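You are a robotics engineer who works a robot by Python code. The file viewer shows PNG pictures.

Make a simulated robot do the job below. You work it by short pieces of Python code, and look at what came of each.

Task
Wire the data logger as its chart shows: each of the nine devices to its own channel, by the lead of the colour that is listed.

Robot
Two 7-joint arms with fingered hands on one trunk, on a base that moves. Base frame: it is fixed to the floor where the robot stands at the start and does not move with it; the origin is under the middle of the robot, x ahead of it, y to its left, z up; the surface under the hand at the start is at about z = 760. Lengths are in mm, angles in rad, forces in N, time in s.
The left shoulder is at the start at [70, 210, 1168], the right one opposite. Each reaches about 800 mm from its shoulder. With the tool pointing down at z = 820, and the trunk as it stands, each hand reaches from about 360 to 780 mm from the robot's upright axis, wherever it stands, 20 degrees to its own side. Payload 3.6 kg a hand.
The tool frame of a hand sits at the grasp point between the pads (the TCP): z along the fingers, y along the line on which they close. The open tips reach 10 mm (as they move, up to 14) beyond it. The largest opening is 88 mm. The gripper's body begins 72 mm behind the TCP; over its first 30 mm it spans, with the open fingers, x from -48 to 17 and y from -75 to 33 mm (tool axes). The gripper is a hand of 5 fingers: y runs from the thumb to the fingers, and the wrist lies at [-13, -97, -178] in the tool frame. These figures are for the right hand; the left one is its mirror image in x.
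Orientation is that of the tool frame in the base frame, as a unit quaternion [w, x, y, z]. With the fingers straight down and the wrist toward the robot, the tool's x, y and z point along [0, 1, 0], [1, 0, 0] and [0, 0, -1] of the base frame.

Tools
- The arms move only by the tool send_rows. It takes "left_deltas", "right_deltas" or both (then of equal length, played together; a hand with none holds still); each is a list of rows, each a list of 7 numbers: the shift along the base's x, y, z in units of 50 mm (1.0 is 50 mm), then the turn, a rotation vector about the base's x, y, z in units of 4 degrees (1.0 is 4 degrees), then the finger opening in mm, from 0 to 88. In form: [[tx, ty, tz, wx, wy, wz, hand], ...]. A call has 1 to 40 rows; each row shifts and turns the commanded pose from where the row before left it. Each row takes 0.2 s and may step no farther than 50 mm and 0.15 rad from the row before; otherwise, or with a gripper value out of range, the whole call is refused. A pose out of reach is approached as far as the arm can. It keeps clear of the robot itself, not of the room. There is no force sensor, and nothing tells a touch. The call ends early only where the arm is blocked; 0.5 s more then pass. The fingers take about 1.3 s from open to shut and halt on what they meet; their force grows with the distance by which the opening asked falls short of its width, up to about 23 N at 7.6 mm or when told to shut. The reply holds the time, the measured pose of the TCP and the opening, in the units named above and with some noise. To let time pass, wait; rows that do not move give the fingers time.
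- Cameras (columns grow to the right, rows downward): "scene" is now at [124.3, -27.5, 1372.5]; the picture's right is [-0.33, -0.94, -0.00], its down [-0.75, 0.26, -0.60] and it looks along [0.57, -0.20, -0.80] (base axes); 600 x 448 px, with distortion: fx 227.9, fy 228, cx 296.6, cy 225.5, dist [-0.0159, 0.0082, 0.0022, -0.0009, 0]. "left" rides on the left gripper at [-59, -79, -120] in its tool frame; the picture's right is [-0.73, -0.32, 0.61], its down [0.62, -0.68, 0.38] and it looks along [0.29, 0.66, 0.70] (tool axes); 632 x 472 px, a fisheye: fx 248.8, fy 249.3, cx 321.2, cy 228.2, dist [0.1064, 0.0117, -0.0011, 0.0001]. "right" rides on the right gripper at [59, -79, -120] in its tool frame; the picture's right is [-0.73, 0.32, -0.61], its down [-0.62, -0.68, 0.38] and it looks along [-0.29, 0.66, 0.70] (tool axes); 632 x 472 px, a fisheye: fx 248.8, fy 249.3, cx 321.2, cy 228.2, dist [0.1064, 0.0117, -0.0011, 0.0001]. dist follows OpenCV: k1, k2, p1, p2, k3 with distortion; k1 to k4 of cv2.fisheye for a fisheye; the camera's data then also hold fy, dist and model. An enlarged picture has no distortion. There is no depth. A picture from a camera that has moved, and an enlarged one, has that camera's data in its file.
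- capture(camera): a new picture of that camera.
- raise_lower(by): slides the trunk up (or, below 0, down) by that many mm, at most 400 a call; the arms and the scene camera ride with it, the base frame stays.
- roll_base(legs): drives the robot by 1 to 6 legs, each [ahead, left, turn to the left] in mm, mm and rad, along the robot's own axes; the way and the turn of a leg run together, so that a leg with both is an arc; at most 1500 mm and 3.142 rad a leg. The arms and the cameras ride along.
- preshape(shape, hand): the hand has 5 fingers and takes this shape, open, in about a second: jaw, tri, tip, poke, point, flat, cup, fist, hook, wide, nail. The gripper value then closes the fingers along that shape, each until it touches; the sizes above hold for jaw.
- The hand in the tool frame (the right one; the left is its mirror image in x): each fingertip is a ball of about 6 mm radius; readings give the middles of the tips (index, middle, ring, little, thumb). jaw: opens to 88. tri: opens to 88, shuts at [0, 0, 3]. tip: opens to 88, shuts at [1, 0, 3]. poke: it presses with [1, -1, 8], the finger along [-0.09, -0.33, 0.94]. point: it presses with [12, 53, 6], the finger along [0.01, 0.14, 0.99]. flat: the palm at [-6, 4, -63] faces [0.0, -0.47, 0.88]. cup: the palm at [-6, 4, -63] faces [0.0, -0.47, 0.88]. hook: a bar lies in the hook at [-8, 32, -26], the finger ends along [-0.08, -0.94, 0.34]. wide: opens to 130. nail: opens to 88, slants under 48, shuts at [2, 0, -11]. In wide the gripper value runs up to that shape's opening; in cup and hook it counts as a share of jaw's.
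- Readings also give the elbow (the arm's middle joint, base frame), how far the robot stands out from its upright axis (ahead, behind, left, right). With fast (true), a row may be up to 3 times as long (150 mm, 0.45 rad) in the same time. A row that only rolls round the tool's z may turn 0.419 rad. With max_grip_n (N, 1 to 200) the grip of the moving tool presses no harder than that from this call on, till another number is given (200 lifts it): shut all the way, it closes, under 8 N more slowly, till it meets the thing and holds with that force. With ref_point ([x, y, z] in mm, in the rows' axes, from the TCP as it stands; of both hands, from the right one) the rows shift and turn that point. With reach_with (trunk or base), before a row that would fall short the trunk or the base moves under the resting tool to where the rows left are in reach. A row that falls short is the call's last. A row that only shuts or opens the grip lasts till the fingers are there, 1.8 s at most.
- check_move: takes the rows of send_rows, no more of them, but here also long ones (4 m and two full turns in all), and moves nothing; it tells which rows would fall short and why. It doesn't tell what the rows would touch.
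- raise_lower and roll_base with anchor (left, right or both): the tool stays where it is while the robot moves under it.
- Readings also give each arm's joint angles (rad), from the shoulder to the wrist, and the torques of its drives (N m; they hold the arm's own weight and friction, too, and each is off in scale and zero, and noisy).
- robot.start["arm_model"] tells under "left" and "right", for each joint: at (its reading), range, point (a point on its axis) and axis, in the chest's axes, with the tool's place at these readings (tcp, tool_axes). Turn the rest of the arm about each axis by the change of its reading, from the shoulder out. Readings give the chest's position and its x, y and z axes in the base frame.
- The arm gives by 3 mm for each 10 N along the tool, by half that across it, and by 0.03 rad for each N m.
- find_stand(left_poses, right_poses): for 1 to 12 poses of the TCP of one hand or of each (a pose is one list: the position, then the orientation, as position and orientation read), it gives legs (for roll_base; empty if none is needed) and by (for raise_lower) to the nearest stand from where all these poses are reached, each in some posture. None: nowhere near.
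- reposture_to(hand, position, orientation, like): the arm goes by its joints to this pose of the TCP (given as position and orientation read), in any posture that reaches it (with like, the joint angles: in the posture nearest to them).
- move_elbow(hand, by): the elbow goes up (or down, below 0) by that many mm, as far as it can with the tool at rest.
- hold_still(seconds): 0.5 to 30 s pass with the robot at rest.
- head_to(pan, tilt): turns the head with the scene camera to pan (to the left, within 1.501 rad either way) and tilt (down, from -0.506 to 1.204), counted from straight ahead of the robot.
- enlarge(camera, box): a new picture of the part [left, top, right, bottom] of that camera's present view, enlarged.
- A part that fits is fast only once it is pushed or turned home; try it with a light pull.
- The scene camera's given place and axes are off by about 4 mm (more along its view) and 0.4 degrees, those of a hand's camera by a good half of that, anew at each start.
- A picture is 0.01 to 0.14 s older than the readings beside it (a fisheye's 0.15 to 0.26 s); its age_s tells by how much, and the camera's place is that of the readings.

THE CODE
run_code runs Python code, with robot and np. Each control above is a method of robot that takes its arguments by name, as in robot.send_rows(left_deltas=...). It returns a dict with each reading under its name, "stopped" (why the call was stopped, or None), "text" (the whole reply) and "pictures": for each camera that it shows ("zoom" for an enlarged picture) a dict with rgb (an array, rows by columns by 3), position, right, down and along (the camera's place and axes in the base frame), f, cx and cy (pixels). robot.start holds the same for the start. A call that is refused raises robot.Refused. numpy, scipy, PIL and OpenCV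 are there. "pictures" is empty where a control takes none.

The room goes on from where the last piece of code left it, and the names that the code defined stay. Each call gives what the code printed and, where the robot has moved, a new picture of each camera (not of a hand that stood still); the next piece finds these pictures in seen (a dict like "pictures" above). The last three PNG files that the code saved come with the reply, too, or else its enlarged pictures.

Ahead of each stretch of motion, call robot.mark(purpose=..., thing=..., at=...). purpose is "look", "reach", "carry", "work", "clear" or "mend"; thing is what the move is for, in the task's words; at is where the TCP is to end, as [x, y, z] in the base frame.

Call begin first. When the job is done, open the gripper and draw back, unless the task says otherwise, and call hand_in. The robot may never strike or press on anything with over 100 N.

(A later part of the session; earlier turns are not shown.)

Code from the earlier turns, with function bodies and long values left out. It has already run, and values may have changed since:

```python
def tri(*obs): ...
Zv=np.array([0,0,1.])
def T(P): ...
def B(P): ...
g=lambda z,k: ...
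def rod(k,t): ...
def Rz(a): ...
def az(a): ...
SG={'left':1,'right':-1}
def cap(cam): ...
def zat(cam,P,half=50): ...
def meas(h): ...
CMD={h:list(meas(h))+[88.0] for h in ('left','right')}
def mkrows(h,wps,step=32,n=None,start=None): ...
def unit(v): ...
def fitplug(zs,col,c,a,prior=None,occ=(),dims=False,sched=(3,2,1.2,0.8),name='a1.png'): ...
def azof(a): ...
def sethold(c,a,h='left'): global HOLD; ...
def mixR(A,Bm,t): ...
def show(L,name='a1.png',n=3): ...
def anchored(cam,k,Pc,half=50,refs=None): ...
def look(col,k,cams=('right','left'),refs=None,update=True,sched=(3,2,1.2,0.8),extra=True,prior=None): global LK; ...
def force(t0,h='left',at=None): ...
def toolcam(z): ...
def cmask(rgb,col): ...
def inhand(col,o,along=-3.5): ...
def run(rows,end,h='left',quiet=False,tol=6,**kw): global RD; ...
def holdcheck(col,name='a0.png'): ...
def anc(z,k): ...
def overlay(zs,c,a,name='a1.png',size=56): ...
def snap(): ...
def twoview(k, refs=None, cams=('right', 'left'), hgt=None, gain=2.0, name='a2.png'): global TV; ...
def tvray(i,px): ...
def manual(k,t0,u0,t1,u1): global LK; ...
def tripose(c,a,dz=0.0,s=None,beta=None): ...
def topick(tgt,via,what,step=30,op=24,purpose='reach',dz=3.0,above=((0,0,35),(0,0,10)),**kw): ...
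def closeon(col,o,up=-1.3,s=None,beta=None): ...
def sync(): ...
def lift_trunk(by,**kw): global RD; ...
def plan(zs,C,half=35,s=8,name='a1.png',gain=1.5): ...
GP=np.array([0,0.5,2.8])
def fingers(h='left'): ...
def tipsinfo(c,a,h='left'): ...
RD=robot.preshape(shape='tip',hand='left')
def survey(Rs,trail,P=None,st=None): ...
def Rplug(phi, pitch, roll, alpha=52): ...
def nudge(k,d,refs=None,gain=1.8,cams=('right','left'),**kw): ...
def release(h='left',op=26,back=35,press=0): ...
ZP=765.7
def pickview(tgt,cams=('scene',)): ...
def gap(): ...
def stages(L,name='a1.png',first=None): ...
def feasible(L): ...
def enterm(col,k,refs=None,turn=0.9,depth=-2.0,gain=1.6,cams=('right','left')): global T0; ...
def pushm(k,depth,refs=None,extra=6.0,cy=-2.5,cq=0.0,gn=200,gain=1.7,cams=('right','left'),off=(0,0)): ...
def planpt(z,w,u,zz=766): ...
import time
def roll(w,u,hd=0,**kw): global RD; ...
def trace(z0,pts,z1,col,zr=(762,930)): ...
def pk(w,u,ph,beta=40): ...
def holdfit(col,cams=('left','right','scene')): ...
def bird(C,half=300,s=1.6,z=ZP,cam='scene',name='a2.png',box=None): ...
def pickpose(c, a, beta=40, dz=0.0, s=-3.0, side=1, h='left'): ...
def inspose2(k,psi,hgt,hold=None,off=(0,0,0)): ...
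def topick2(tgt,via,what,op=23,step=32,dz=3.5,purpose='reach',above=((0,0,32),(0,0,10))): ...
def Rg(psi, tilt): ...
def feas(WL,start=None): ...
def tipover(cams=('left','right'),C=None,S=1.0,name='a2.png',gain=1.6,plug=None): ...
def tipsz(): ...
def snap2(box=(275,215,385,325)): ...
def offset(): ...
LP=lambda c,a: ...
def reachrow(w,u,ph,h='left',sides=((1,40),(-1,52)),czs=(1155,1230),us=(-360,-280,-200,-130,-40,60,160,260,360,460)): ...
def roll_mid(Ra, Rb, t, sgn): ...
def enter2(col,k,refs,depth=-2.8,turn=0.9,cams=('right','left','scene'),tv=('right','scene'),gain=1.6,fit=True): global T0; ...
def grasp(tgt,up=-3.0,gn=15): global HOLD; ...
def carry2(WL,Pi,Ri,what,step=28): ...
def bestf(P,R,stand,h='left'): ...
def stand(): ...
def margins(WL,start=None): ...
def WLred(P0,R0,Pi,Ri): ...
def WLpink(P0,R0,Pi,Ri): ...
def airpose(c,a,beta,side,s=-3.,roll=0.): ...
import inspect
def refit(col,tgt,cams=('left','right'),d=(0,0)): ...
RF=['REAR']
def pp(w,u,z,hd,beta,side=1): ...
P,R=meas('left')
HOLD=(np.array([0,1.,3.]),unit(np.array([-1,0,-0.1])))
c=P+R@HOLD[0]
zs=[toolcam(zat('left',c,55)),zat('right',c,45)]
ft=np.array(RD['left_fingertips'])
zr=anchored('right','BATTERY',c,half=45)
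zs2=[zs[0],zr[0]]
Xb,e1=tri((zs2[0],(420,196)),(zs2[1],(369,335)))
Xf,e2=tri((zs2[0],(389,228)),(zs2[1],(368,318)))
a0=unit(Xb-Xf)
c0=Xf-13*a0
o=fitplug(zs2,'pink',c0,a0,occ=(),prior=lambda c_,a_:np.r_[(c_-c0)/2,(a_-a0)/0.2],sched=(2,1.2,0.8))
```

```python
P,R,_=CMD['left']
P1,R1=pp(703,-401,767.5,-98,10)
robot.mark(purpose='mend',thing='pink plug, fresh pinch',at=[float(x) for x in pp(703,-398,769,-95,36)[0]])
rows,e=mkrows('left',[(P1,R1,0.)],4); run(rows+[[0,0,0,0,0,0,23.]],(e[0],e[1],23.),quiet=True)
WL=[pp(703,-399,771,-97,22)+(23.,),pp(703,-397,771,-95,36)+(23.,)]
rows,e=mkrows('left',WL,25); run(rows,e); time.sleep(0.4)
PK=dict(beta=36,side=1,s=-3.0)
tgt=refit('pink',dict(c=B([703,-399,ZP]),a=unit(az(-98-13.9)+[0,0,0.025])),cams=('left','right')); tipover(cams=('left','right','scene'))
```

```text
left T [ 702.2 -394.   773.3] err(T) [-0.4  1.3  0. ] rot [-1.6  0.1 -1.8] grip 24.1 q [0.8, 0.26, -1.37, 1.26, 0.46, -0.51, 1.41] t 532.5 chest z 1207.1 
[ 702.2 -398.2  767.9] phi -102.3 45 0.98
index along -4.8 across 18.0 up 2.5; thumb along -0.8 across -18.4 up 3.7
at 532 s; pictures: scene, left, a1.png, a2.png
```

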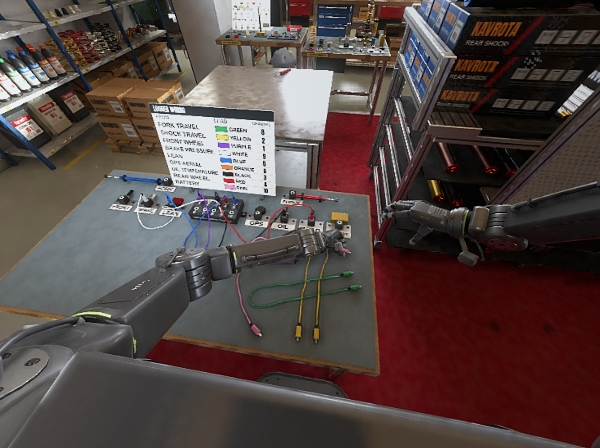

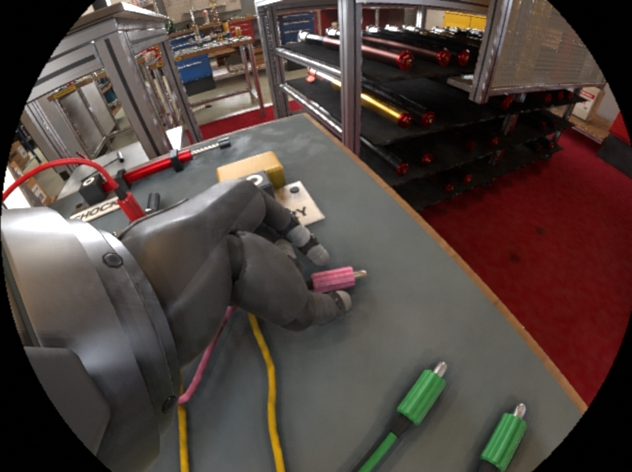

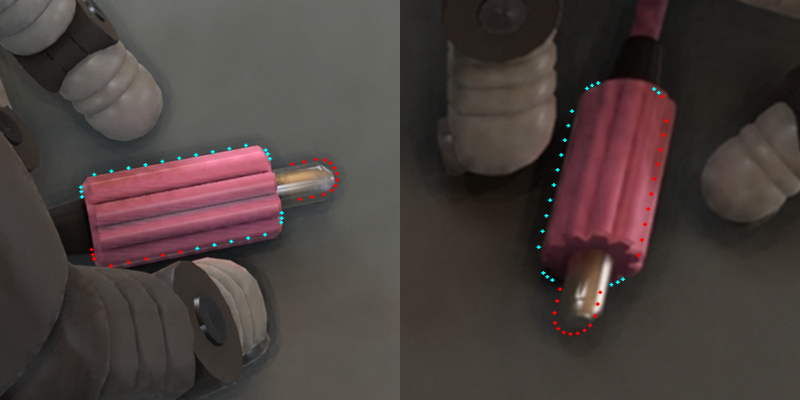

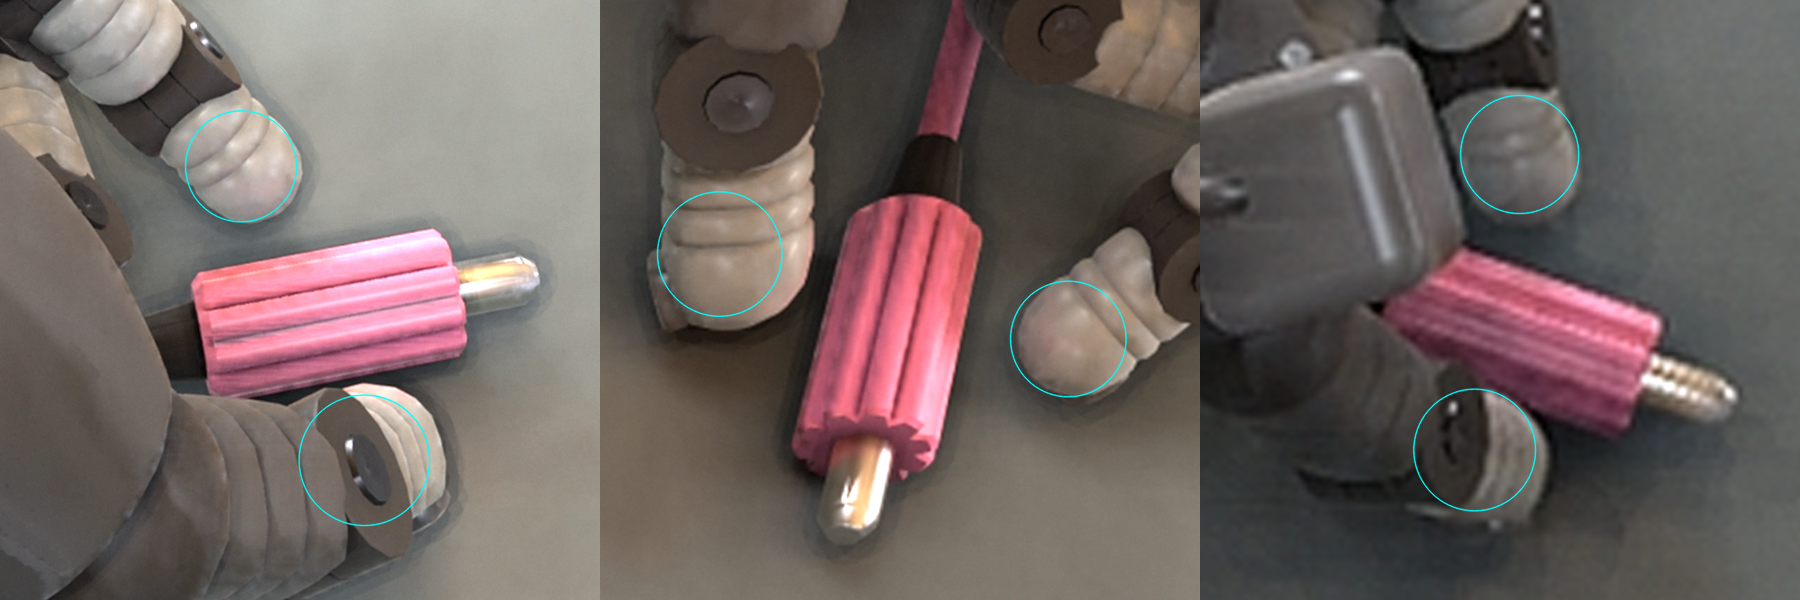

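```python
tgt=dict(c=tgt['c'],a=unit(az(-101-13.9)+[0,0,0.025]))
grasp(tgt); time.sleep(0.3); H0=(HOLD[0].copy(),HOLD[1].copy()); tipover(cams=('left','right','scene'))
```

```text
down TCPz 769.8 cmd 765.0 idx 766.9 thb 768.2  [0.3, 16.1, 3.5] [-0.9, -18.2, 2.4] [  3.   -3.6 -13.9]
firm TCPz 769.8 cmd 765.0 idx 766.8 thb 768.9  [0.2, 11.7, 3.8] [-2.3, -6.5, 2.7] [ -2.2  -0.7 -13.1] 18.2
at 537 s; pictures: scene, left, a2.png
```

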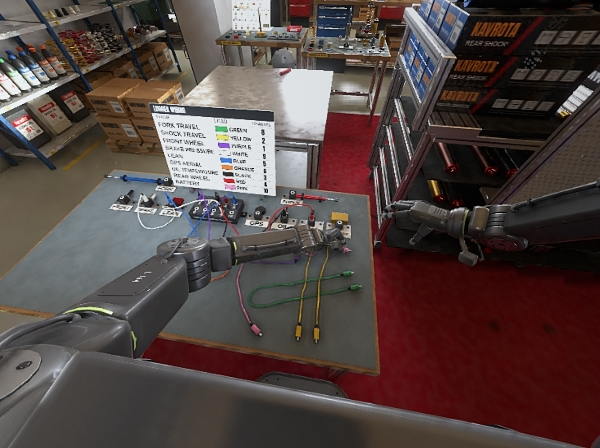

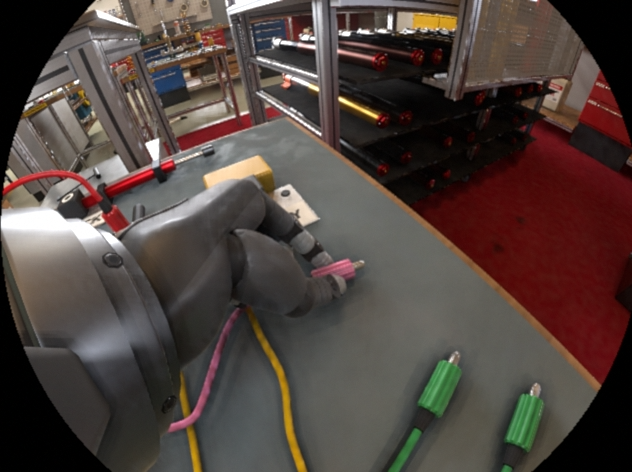

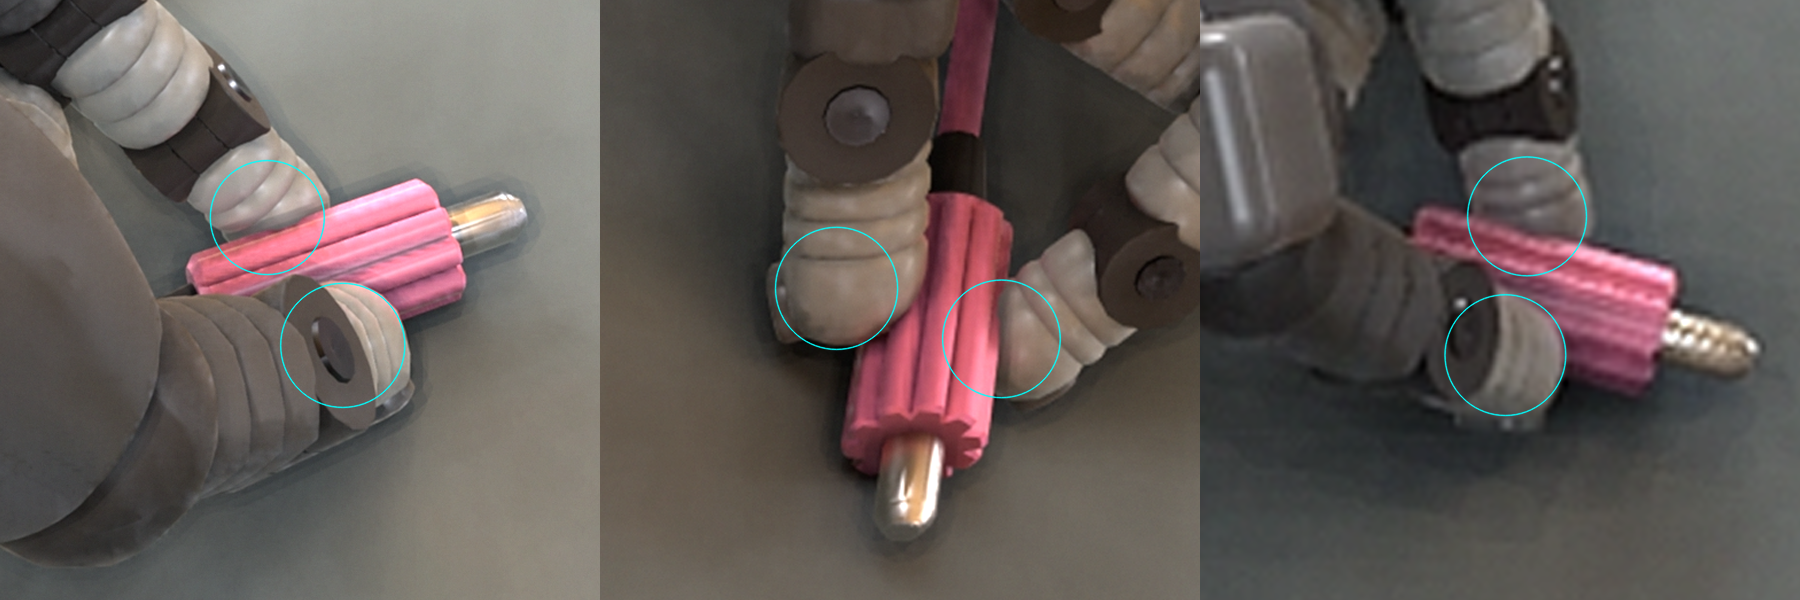

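```python
def avgrd(n=8):
    L=[robot.capture(camera='scene') for _ in range(n)]
    return L
r=robot.capture(camera='left'); print([k for k in r.keys()])
print(r.get('left_fingertips'),r.get('time'))
tA=np.array(RD['left_joint torques'])
P,R,_=CMD['left']
robot.mark(purpose='carry',thing='pink plug to BATTERY',at=[float(x) for x in inspose2('BATTERY',-70,9)[0]])
rows,e=mkrows('left',[(P+[0,0,14],R,0.)],6); run(rows,e); print(tipsz(),gap())
print(tA-np.array(RD['left_joint torques']))
time.sleep(0.3); o=holdfit('pink',cams=('left','right','scene')); offset(); tipover(cams=('left','right','scene'))
r=robot.capture(camera='left'); print(r.get('left_fingertips'),r.get('time'))
```

```text
['stopped', 'text', 'taken', 'pictures']
None None
left T [ 702.7 -392.9  777.1] err(T) [-0.4  1.9 -1.9] rot [-7.5 -4.7  3.1] grip 5.7 q [0.89, 0.28, -1.48, 1.23, 0.66, -0.41, 1.26] t 538.4 chest z 1206.6 
TCPz 777.1 cmd 779.0 idx 773.3 thb 775.8  [0.8, 11.9, 4.2] [-2.0, -8.6, 3.0] 20.5
[-7.7  1.4 -5.7 -2.4  0.2 -1.9 -0.3]
hold c [-2.1  1.3  5.2] a [-86.5  -6.   49.8] alpha 60.1
41 0.88
offset out 0.7  along -2.2  y -0.5 gap 20.5
None None
at 539 s; pictures: scene, left, a1.png, a2.png
```

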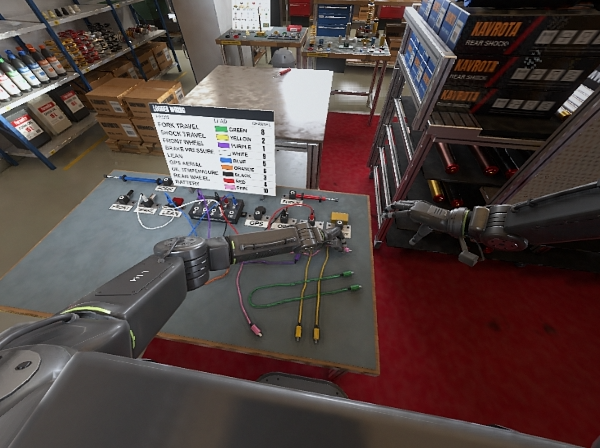

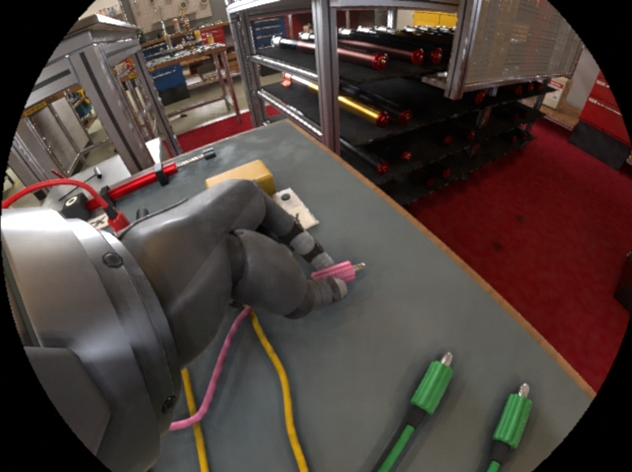

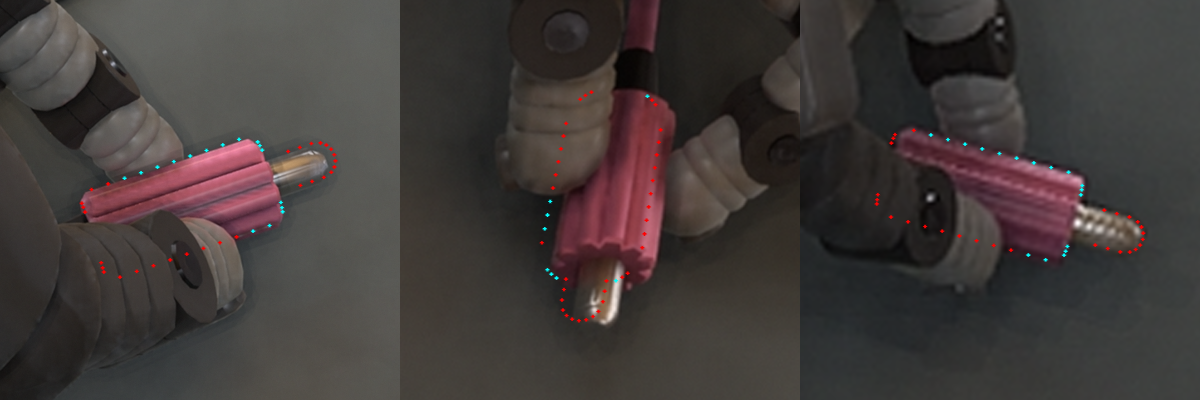

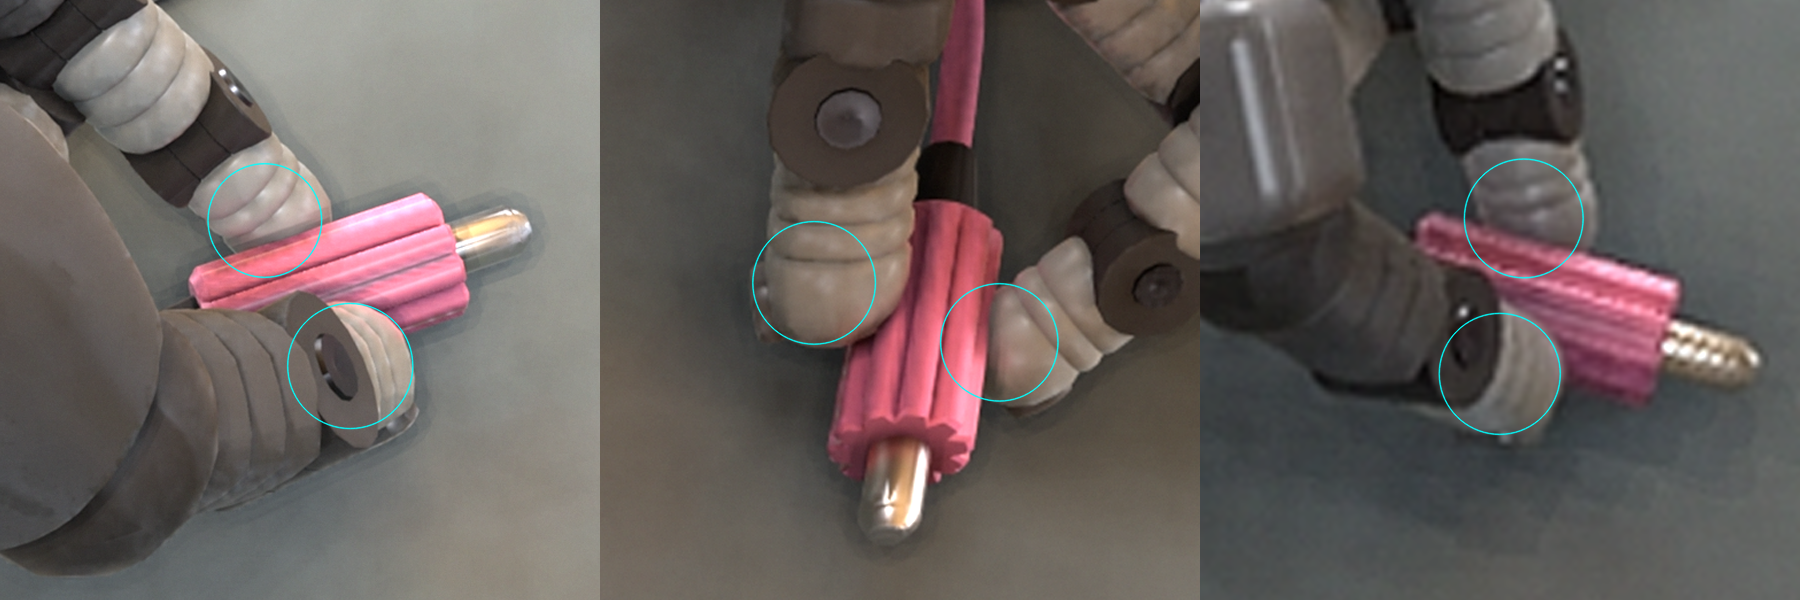

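```python
HOLD=(np.array([-2.0,1.3,5.2]),unit(np.array([-0.85,-0.04,0.52]))); k='BATTERY'
P,R,_=CMD['left']; Pi,Ri=inspose2(k,-68,8)
WL=[(B([712,-392,805]),mixR(R,Ri,0.12)),(B([745,-384,838]),mixR(R,Ri,0.55)),(B([785,-378,842]),mixR(R,Ri,0.95)),(Pi+B([-2,0,9]),Ri)]
print(margins(WL+[(Pi,Ri)]))
carry2(WL,Pi,Ri,'pink plug to BATTERY',step=28)
look('pink',k,cams=('right','left'),refs=RF,prior=LP); offset(); twoview(k,RF,cams=('right','left'))
```

```text
[0.65, 0.66, 0.66, 0.65, 0.64, 0.62, 0.6, 0.59, 0.57, 0.55, 0.54, 0.52, 0.5, 0.44]
left T [ 801.9 -374.6  822.9] err(T) [0.7 1.3 0.5] rot [-3.9  6.5  1.6] grip 0.3 q [1.17, 0.03, -1.97, 1.06, -0.16, -0.73, 0.76] t 543.9 chest z 1207.5 
TCPz 822.9 cmd 822.4 idx 820.3 thb 827.1  [-2.1, -2.2, 1.3] [6.1, 0.3, 1.8] -2.5
right ring ('BATTERY', array([-0.9, -1.4, -2. ]), np.float64(7.72)); left ring None; 
hold c [-1.4  2.8  7.4] a [-88.   -8.4  46.7] alpha 62.1
tip-sock [1.5 1.1 8. ] tilt% [-7.8  1.2] n 8 0.88
offset out -2.4  along -5.4  y 1.8 gap -2.5
right ('BATTERY', array([-0.8, -1.5, -2.1])) left None
at 544 s; pictures: scene, left, a1.png, a2.png
```

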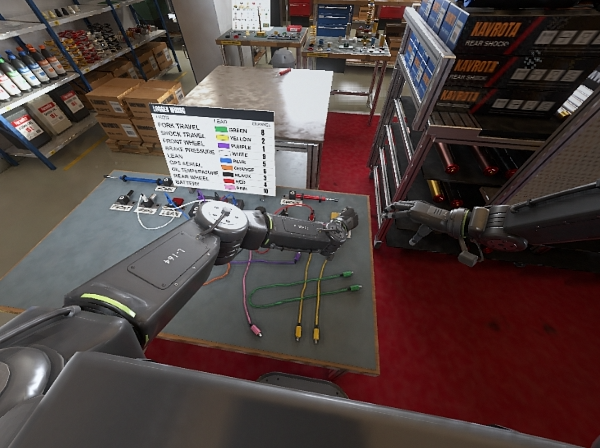

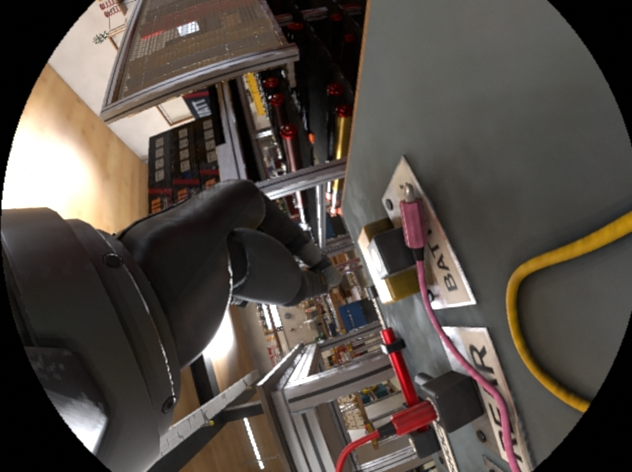

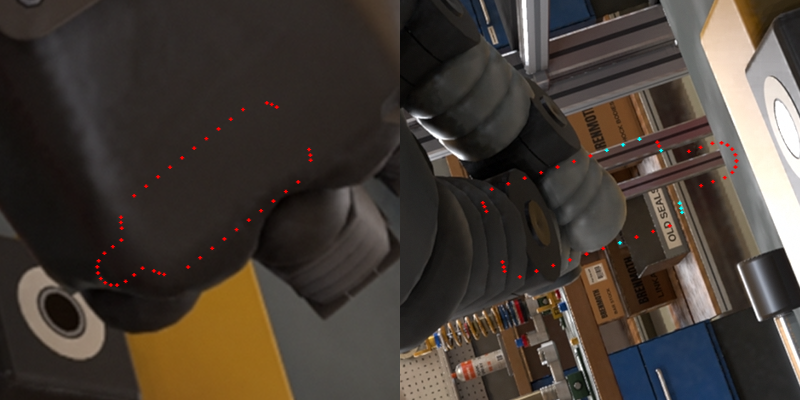

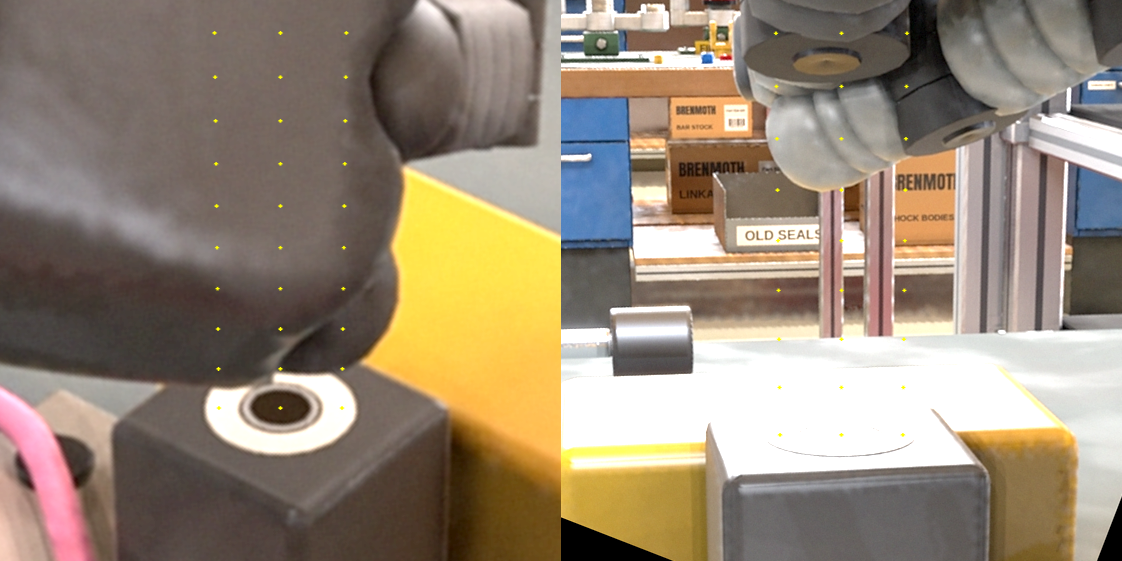

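```python
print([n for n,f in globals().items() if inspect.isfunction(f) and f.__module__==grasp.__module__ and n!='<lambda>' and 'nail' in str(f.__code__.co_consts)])
cap('left');cap('right'); C=B([778,-392,767.5]); zs=[anchored('right','BATTERY',C,half=45)[0],toolcam(zat('left',C,60))]
o=fitplug(zs,'pink',C,unit(az(-95-13.9)),prior=lambda c,a:np.array([(c[2]-767.5)/1.0,a[2]/0.1]),sched=(6,4,3,2,1.2,0.8)); print(T(o['c']),azof(o['a'])+13.9,o['a'][2],o['n'],o['inl'])
plan(zs,B([780,-385,762]),half=55,s=6,name='a2.png')
```

```text
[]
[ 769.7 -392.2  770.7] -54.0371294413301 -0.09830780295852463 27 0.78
at 544 s; pictures: a1.png, a2.png
```

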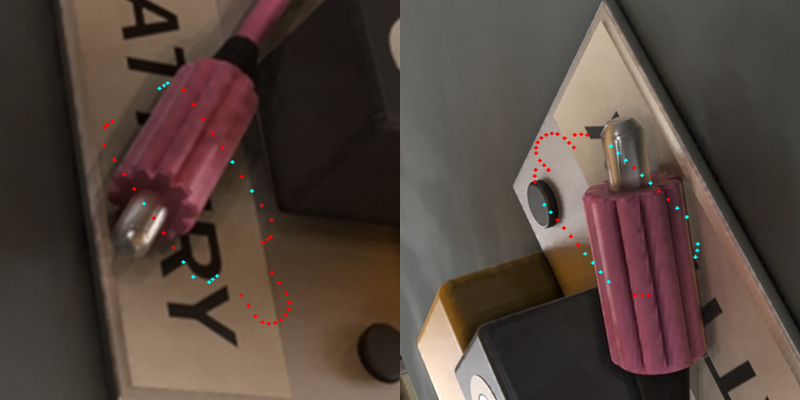

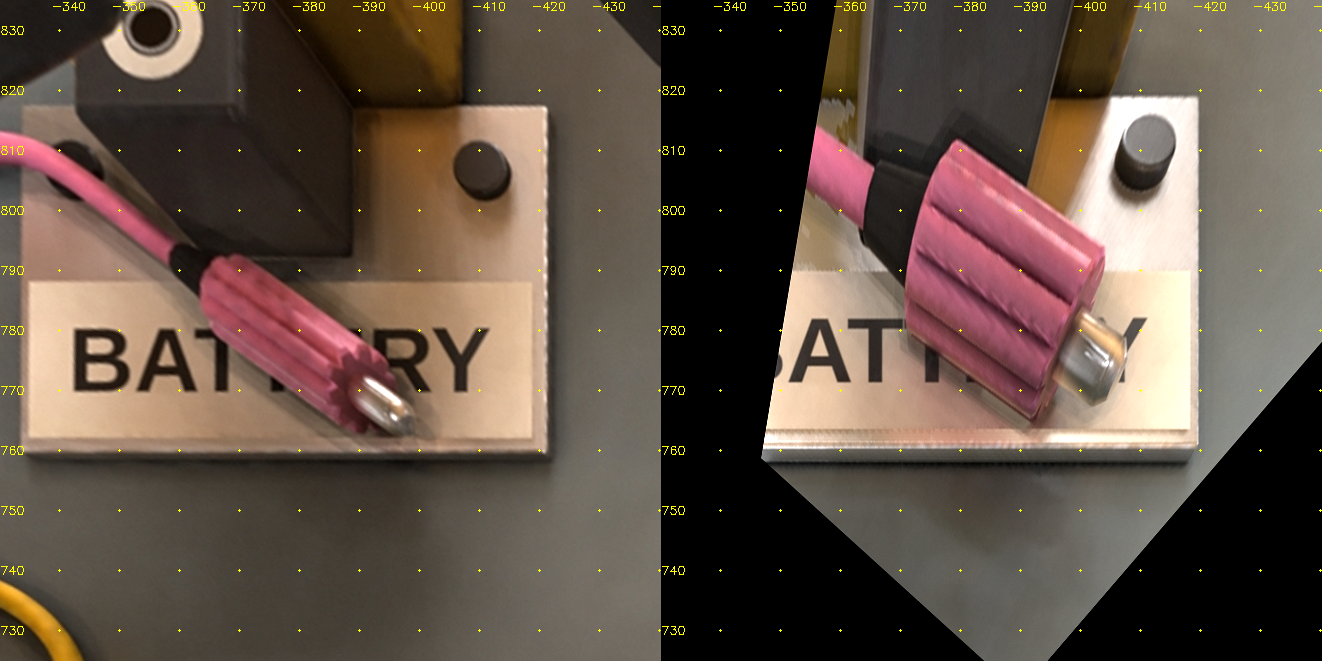

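```python
C=B([773,-383,767.5])
o=fitplug(zs,'pink',C,unit(az(-126-13.9)),prior=lambda c,a:np.array([(c[2]-767.5)/1.0,a[2]/0.1]),sched=(3,2,1.2,0.8)); print(T(o['c']),azof(o['a'])+13.9,o['a'][2],o['n'],o['inl'])
for beta in (-30,-20,-10,0):
    Pp,Rp=pickpose(o['c'],o['a'],beta=beta,side=1,s=3,dz=2); print(beta,bestf(Pp,Rp,stand())[0])
def pickpose(c,a,beta=40,dz=0.,s=-3.,side=1,h='left',roll=0.):
    # side +1: little-finger side low; -1: index side low; roll>0 lowers the thumb
    p=az(azof(a)); b=np.radians(beta); z=np.sin(b)*p-np.cos(b)*Zv; y=az(azof(a)+90*SG[h]*side); R=rod(p,side*np.radians(roll))@np.c_[np.cross(y,z),y,z]
    X=c+s*p; X[2]=ZP+dz; return X-R@GP,R
Pq,Rq=pickpose(o['c'],o['a'],beta=36,side=1,roll=9); print(Rq[2])
```

```text
[ 773.7 -383.1  768. ] -125.50231982892751 0.007997272268330748 61 0.85
-30 0.15889506524226032
-20 0.23225331273344546
-10 0.27882424791305965
0 0.2656737444905329
[-0.6  0.2 -0.8]
at 544 s; pictures: a1.png
```

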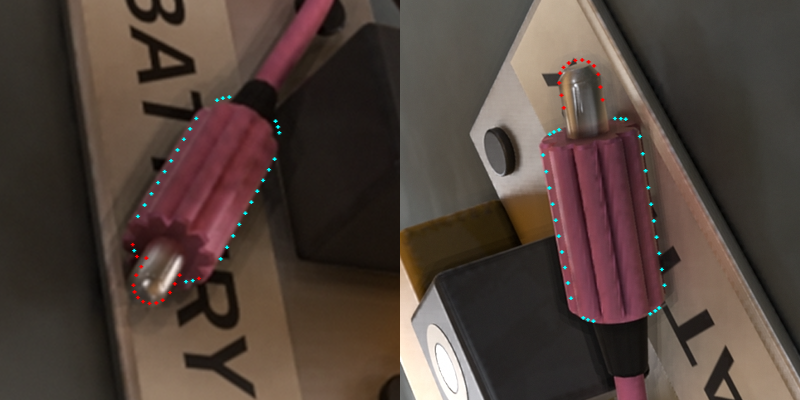

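```python
tgt=dict(c=o['c'].copy(),a=unit(az(azof(o['a']))))
PK=dict(beta=-27,side=1,s=2.5)
Pp,Rp=pickpose(tgt['c'],tgt['a'],dz=4.5,**PK)
P,R,_=CMD['left']
WL=[(B([778,-386,818]),mixR(R,Rp,0.55),20.),(Pp+B([-6,-6,24]),Rp,20.),(Pp+B([-2,-1,10]),Rp,20.)]
print(feas(WL+[(Pp,Rp,20.)]))
robot.mark(purpose='mend',thing='pink plug that slipped onto the BATTERY plate',at=[float(x) for x in Pp])
r1,e=mkrows('left',WL,20); r2,e=mkrows('left',[(Pp,Rp,20.)],5,start=e); run(r1+r2,e)
time.sleep(0.4); pickview(tgt,cams=('right',))
```

```text
(True, 'every row is in reach')
left T [ 771.8 -384.3  772.3] err(T) [ 0.7  1.6 -0.4] rot [-5.   2.7 -1.8] grip 21.6 q [1.03, -0.15, -1.64, 0.75, 0.35, -0.85, 0.66] t 548.4 chest z 1207.9 
index along 0.6 across 15.9 up 1.3; thumb along 0.2 across -16.9 up 1.9
at 548 s; pictures: scene, left, a1.png
```

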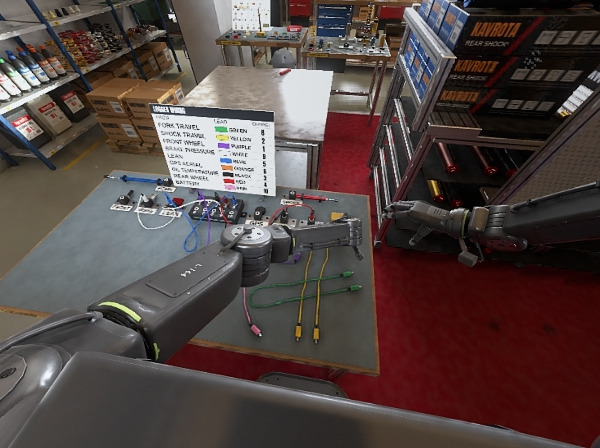

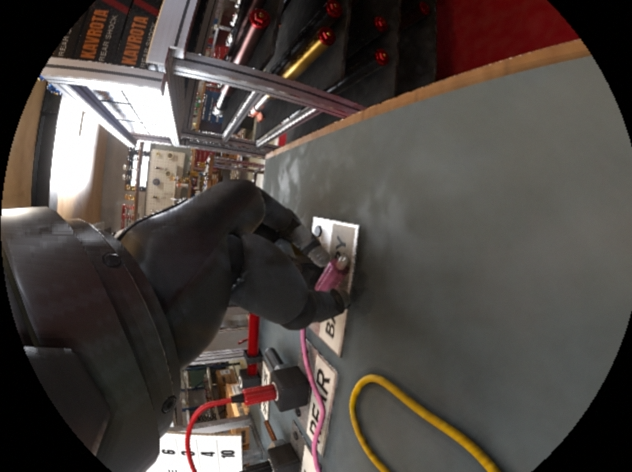

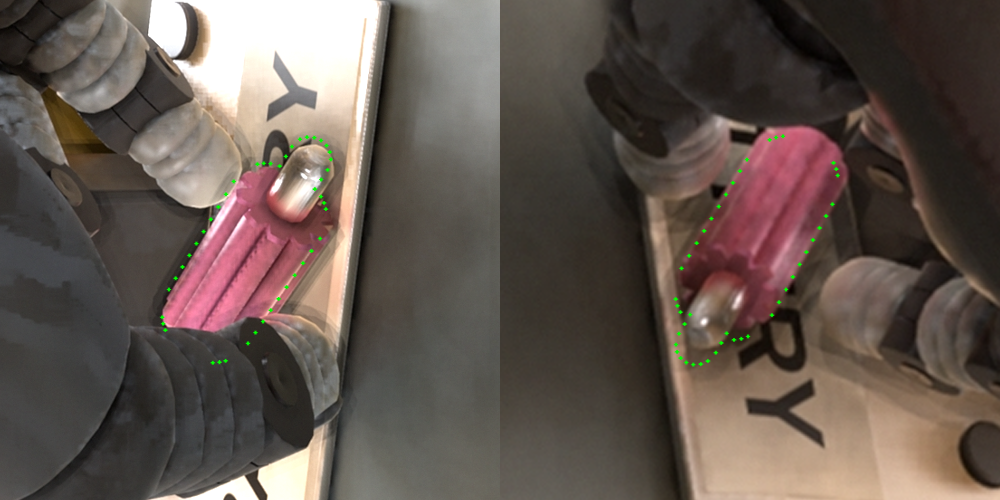

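```python
t0=RD['left_joint torques']; P,R,_=CMD['left']
rows,e=mkrows('left',[(P+[0,0,-3.5],R,20.)],3.5); run(rows,e,quiet=True,tol=9); print(tipsz(),force(t0)[0])
run([[0,0,0,0,0,0,0.]],(e[0],e[1],0.),max_grip_n=6,quiet=True,tol=9); print(tipsz(),force(t0)[0],gap())
assert gap()>16
WL=[(P+B([-3,-1,5]),R),pp(745,-390,777,-116,-20),pp(716,-397,773,-102,-10)]; WL2=[pp(712,-398,766.5,-100,-8)]
print(feas(WL+WL2))
robot.mark(purpose='mend',thing='pink plug, to clear bench for a fresh pinch',at=[float(x) for x in WL2[-1][0]])
r1,e=mkrows('left',WL,18); r2,e=mkrows('left',WL2,5,start=e); run(r1+r2,e); print(tipsz(),gap())
run([[0,0,0,0,0,0,22.]],(e[0],e[1],22.),quiet=True)
PK=dict(beta=38,side=1,s=-3.0,roll=9.)
tgt=dict(c=B([712.4,-395.5,ZP]),a=unit(az(-100-13.9)+[0,0,0.025]))
Pp,Rp=pickpose(tgt['c'],tgt['a'],dz=5.5,**PK)
WL=[pickpose(tgt['c'],tgt['a'],dz=6.,beta=10,side=1,s=0,roll=3)+(22.,),(Pp,Rp,22.)]; print(feas(WL))
robot.mark(purpose='mend',thing='pink plug, fresh pinch',at=[float(x) for x in Pp])
rows,e=mkrows('left',WL,25); run(rows,e); time.sleep(0.4); print(tipsz())
tgt=refit('pink',tgt,cams=('left','scene')); tipover(cams=('left','right','scene'))
```

```text
TCPz 772.2 cmd 769.2 idx 768.5 thb 769.7  [-0.4, 15.4, 4.1] [0.6, -16.1, 2.9] [-0.9  0.6 -8.1]
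TCPz 773.0 cmd 769.2 idx 769.4 thb 771.7  [-0.4, 8.6, 3.9] [0.4, -12.4, 1.5] [-5.4  2.5 -8.9] 21.0
(True, 'every row is in reach')
left T [ 711.6 -396.6  771.6] err(T) [0.2 1.7 2.3] rot [-4.5 -4.4  2.5] grip 6.2 q [0.92, -0.06, -1.47, 1.03, 0.28, -1.13, 1.12] t 554.3 chest z 1207.8 
TCPz 771.6 cmd 769.3 idx 767.0 thb 770.1  [-1.4, 7.9, 4.5] [0.4, -12.4, 1.5] 20.3
(True, 'every row is in reach')
left T [ 712.3 -390.1  773.4] err(T) [-0.1  0.6  0.1] rot [ 0.8  5.7 -3.2] grip 20.9 q [0.74, 0.28, -1.3, 1.2, 0.46, -0.3, 1.21] t 559.4 chest z 1206.5 
TCPz 773.4 cmd 773.3 idx 772.5 thb 768.3  [0.1, 16.9, 4.4] [-0.2, -18.4, 3.2]
[ 715.8 -381.8  765.7] phi -93.7 4 1.0
index along 13.0 across 13.8 up 6.8; thumb along 8.6 across -21.0 up 2.6
at 559 s; pictures: scene, left, a1.png, a2.png
```

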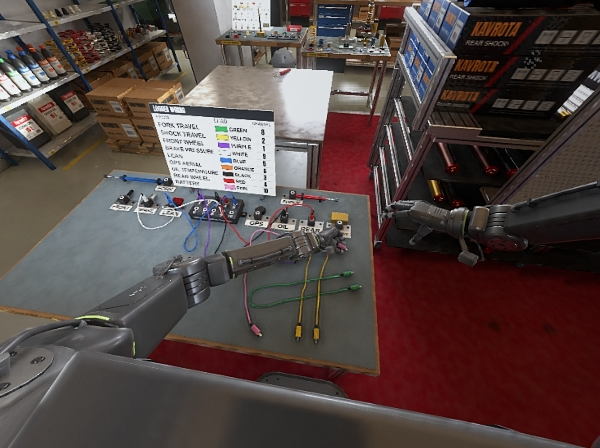

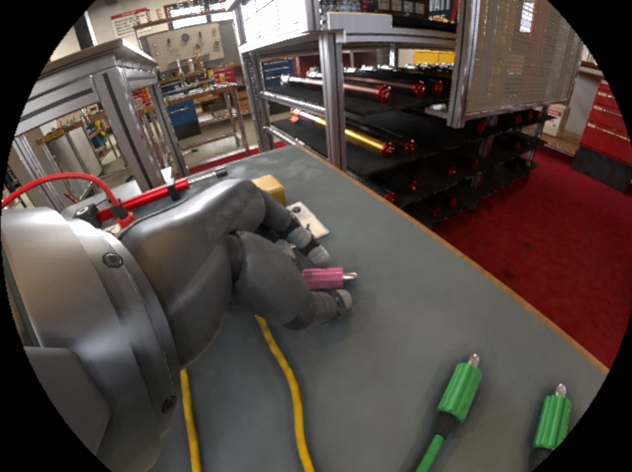

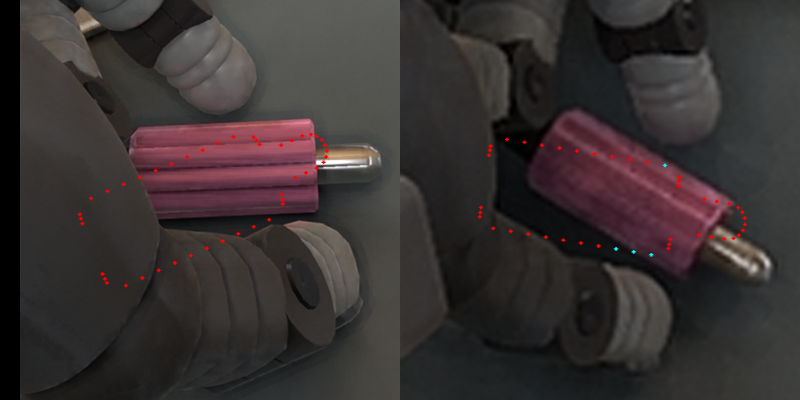

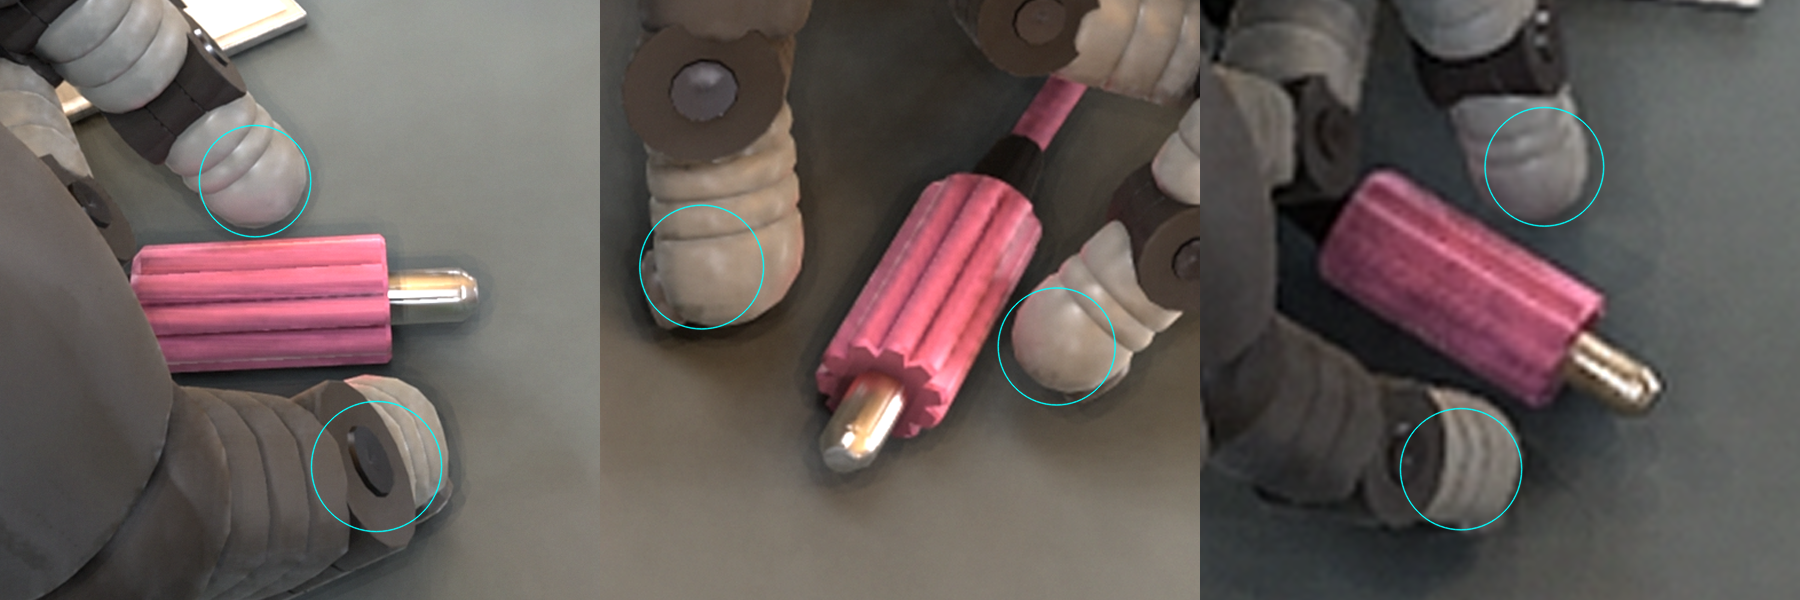

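```python
tgt=refit('pink',dict(c=B([714,-389,ZP]),a=unit(az(-118-13.9)+[0,0,0.025])),cams=('left','scene'))
Pp,Rp=pickpose(tgt['c'],tgt['a'],dz=0,**PK); print(bestf(Pp,Rp,stand())[0])
```

```text
[ 714.8 -388.   770.1] phi -125.4 41 0.98
index along -1.8 across 15.9 up 2.4; thumb along 12.7 across -16.0 up -1.8
0.3463835579385757
at 559 s; pictures: a1.png
```

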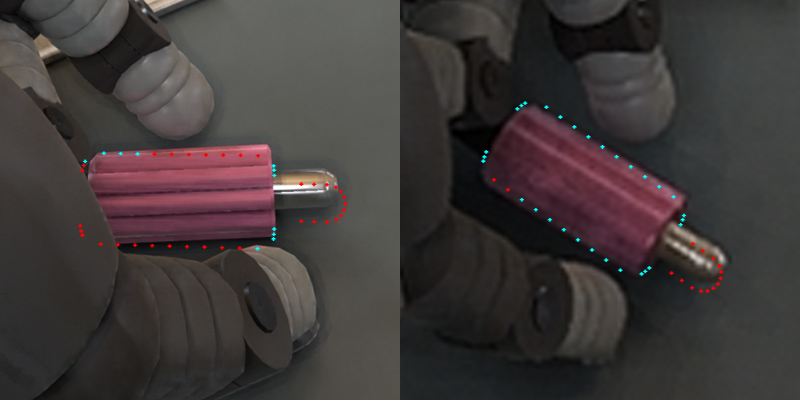

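```python
tgt=refit('pink',dict(c=B([716.5,-388,ZP]),a=unit(az(-121-13.9)+[0,0,0.025])),cams=('left',))
def grasp(tgt,up=-2.0,gn=7,op=22,pre=False):
    global HOLD
    t0=RD['left_joint torques']; P,R=meas('left'); Pn,Rn=pickpose(tgt['c'],tgt['a'],dz=up,**PK); D=Rz((azof(Rn[:,1])-azof(R[:,1])+180)%360-180)
    Pc=CMD['left'][0]+Pn-P; Pc[2]=Pn[2]
    WL=([(np.r_[Pc[:2],CMD['left'][0][2]-1],D@CMD['left'][1],op)] if pre else [])+[(Pc,D@CMD['left'][1],op)]
    rows,e=mkrows('left',WL,(9 if pre else 3.5)); run(rows,e,quiet=True,tol=9); F=force(t0)[0]; print('down',tipsz(),F)
    if F[2]>-4: rows,e=mkrows('left',[(e[0]-[0,0,1.8],None,op)],3.5); run(rows,e,quiet=True,tol=9); print('down',tipsz(),force(t0)[0])
    e=(e[0],e[1],0.)
    run([[0,0,0,0,0,0,0.]]*2,e,max_grip_n=gn,quiet=True,tol=9); print('firm',tipsz(),force(t0)[0],round(gap(),1))
    b=np.radians(PK['beta']); a=np.array([-PK['side']*np.cos(b),0,np.sin(b)])
    HOLD=(np.array([0,0,3.8])-PK['s']*a,a)
    assert gap()>15
```

```text
[ 716.9 -389.8  768.3] phi -121.4 23 1.0
index along -1.1 across 13.2 up 4.2; thumb along 11.2 across -19.6 up -0.0
at 559 s; pictures: a1.png
```

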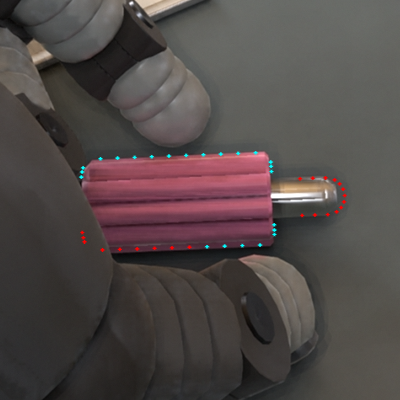

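```python
tgt=dict(c=B([717.6,-390.5,ZP]),a=unit(az(-120-13.9)+[0,0,0.025]))
grasp(tgt,pre=True,op=23); time.sleep(0.3); tipover(cams=('left','right','scene'))
```

```text
down TCPz 770.2 cmd 765.8 idx 769.3 thb 767.6  [0.1, 16.9, 4.4] [-2.8, -16.8, 2.3] [  5.7  -1.8 -12.5]
firm TCPz 769.9 cmd 765.8 idx 769.7 thb 769.4  [-1.2, 6.2, 2.5] [-4.9, -13.7, 1.7] [ 5.1 -2.2 -8.4] 19.9
at 565 s; pictures: scene, left, a2.png
```

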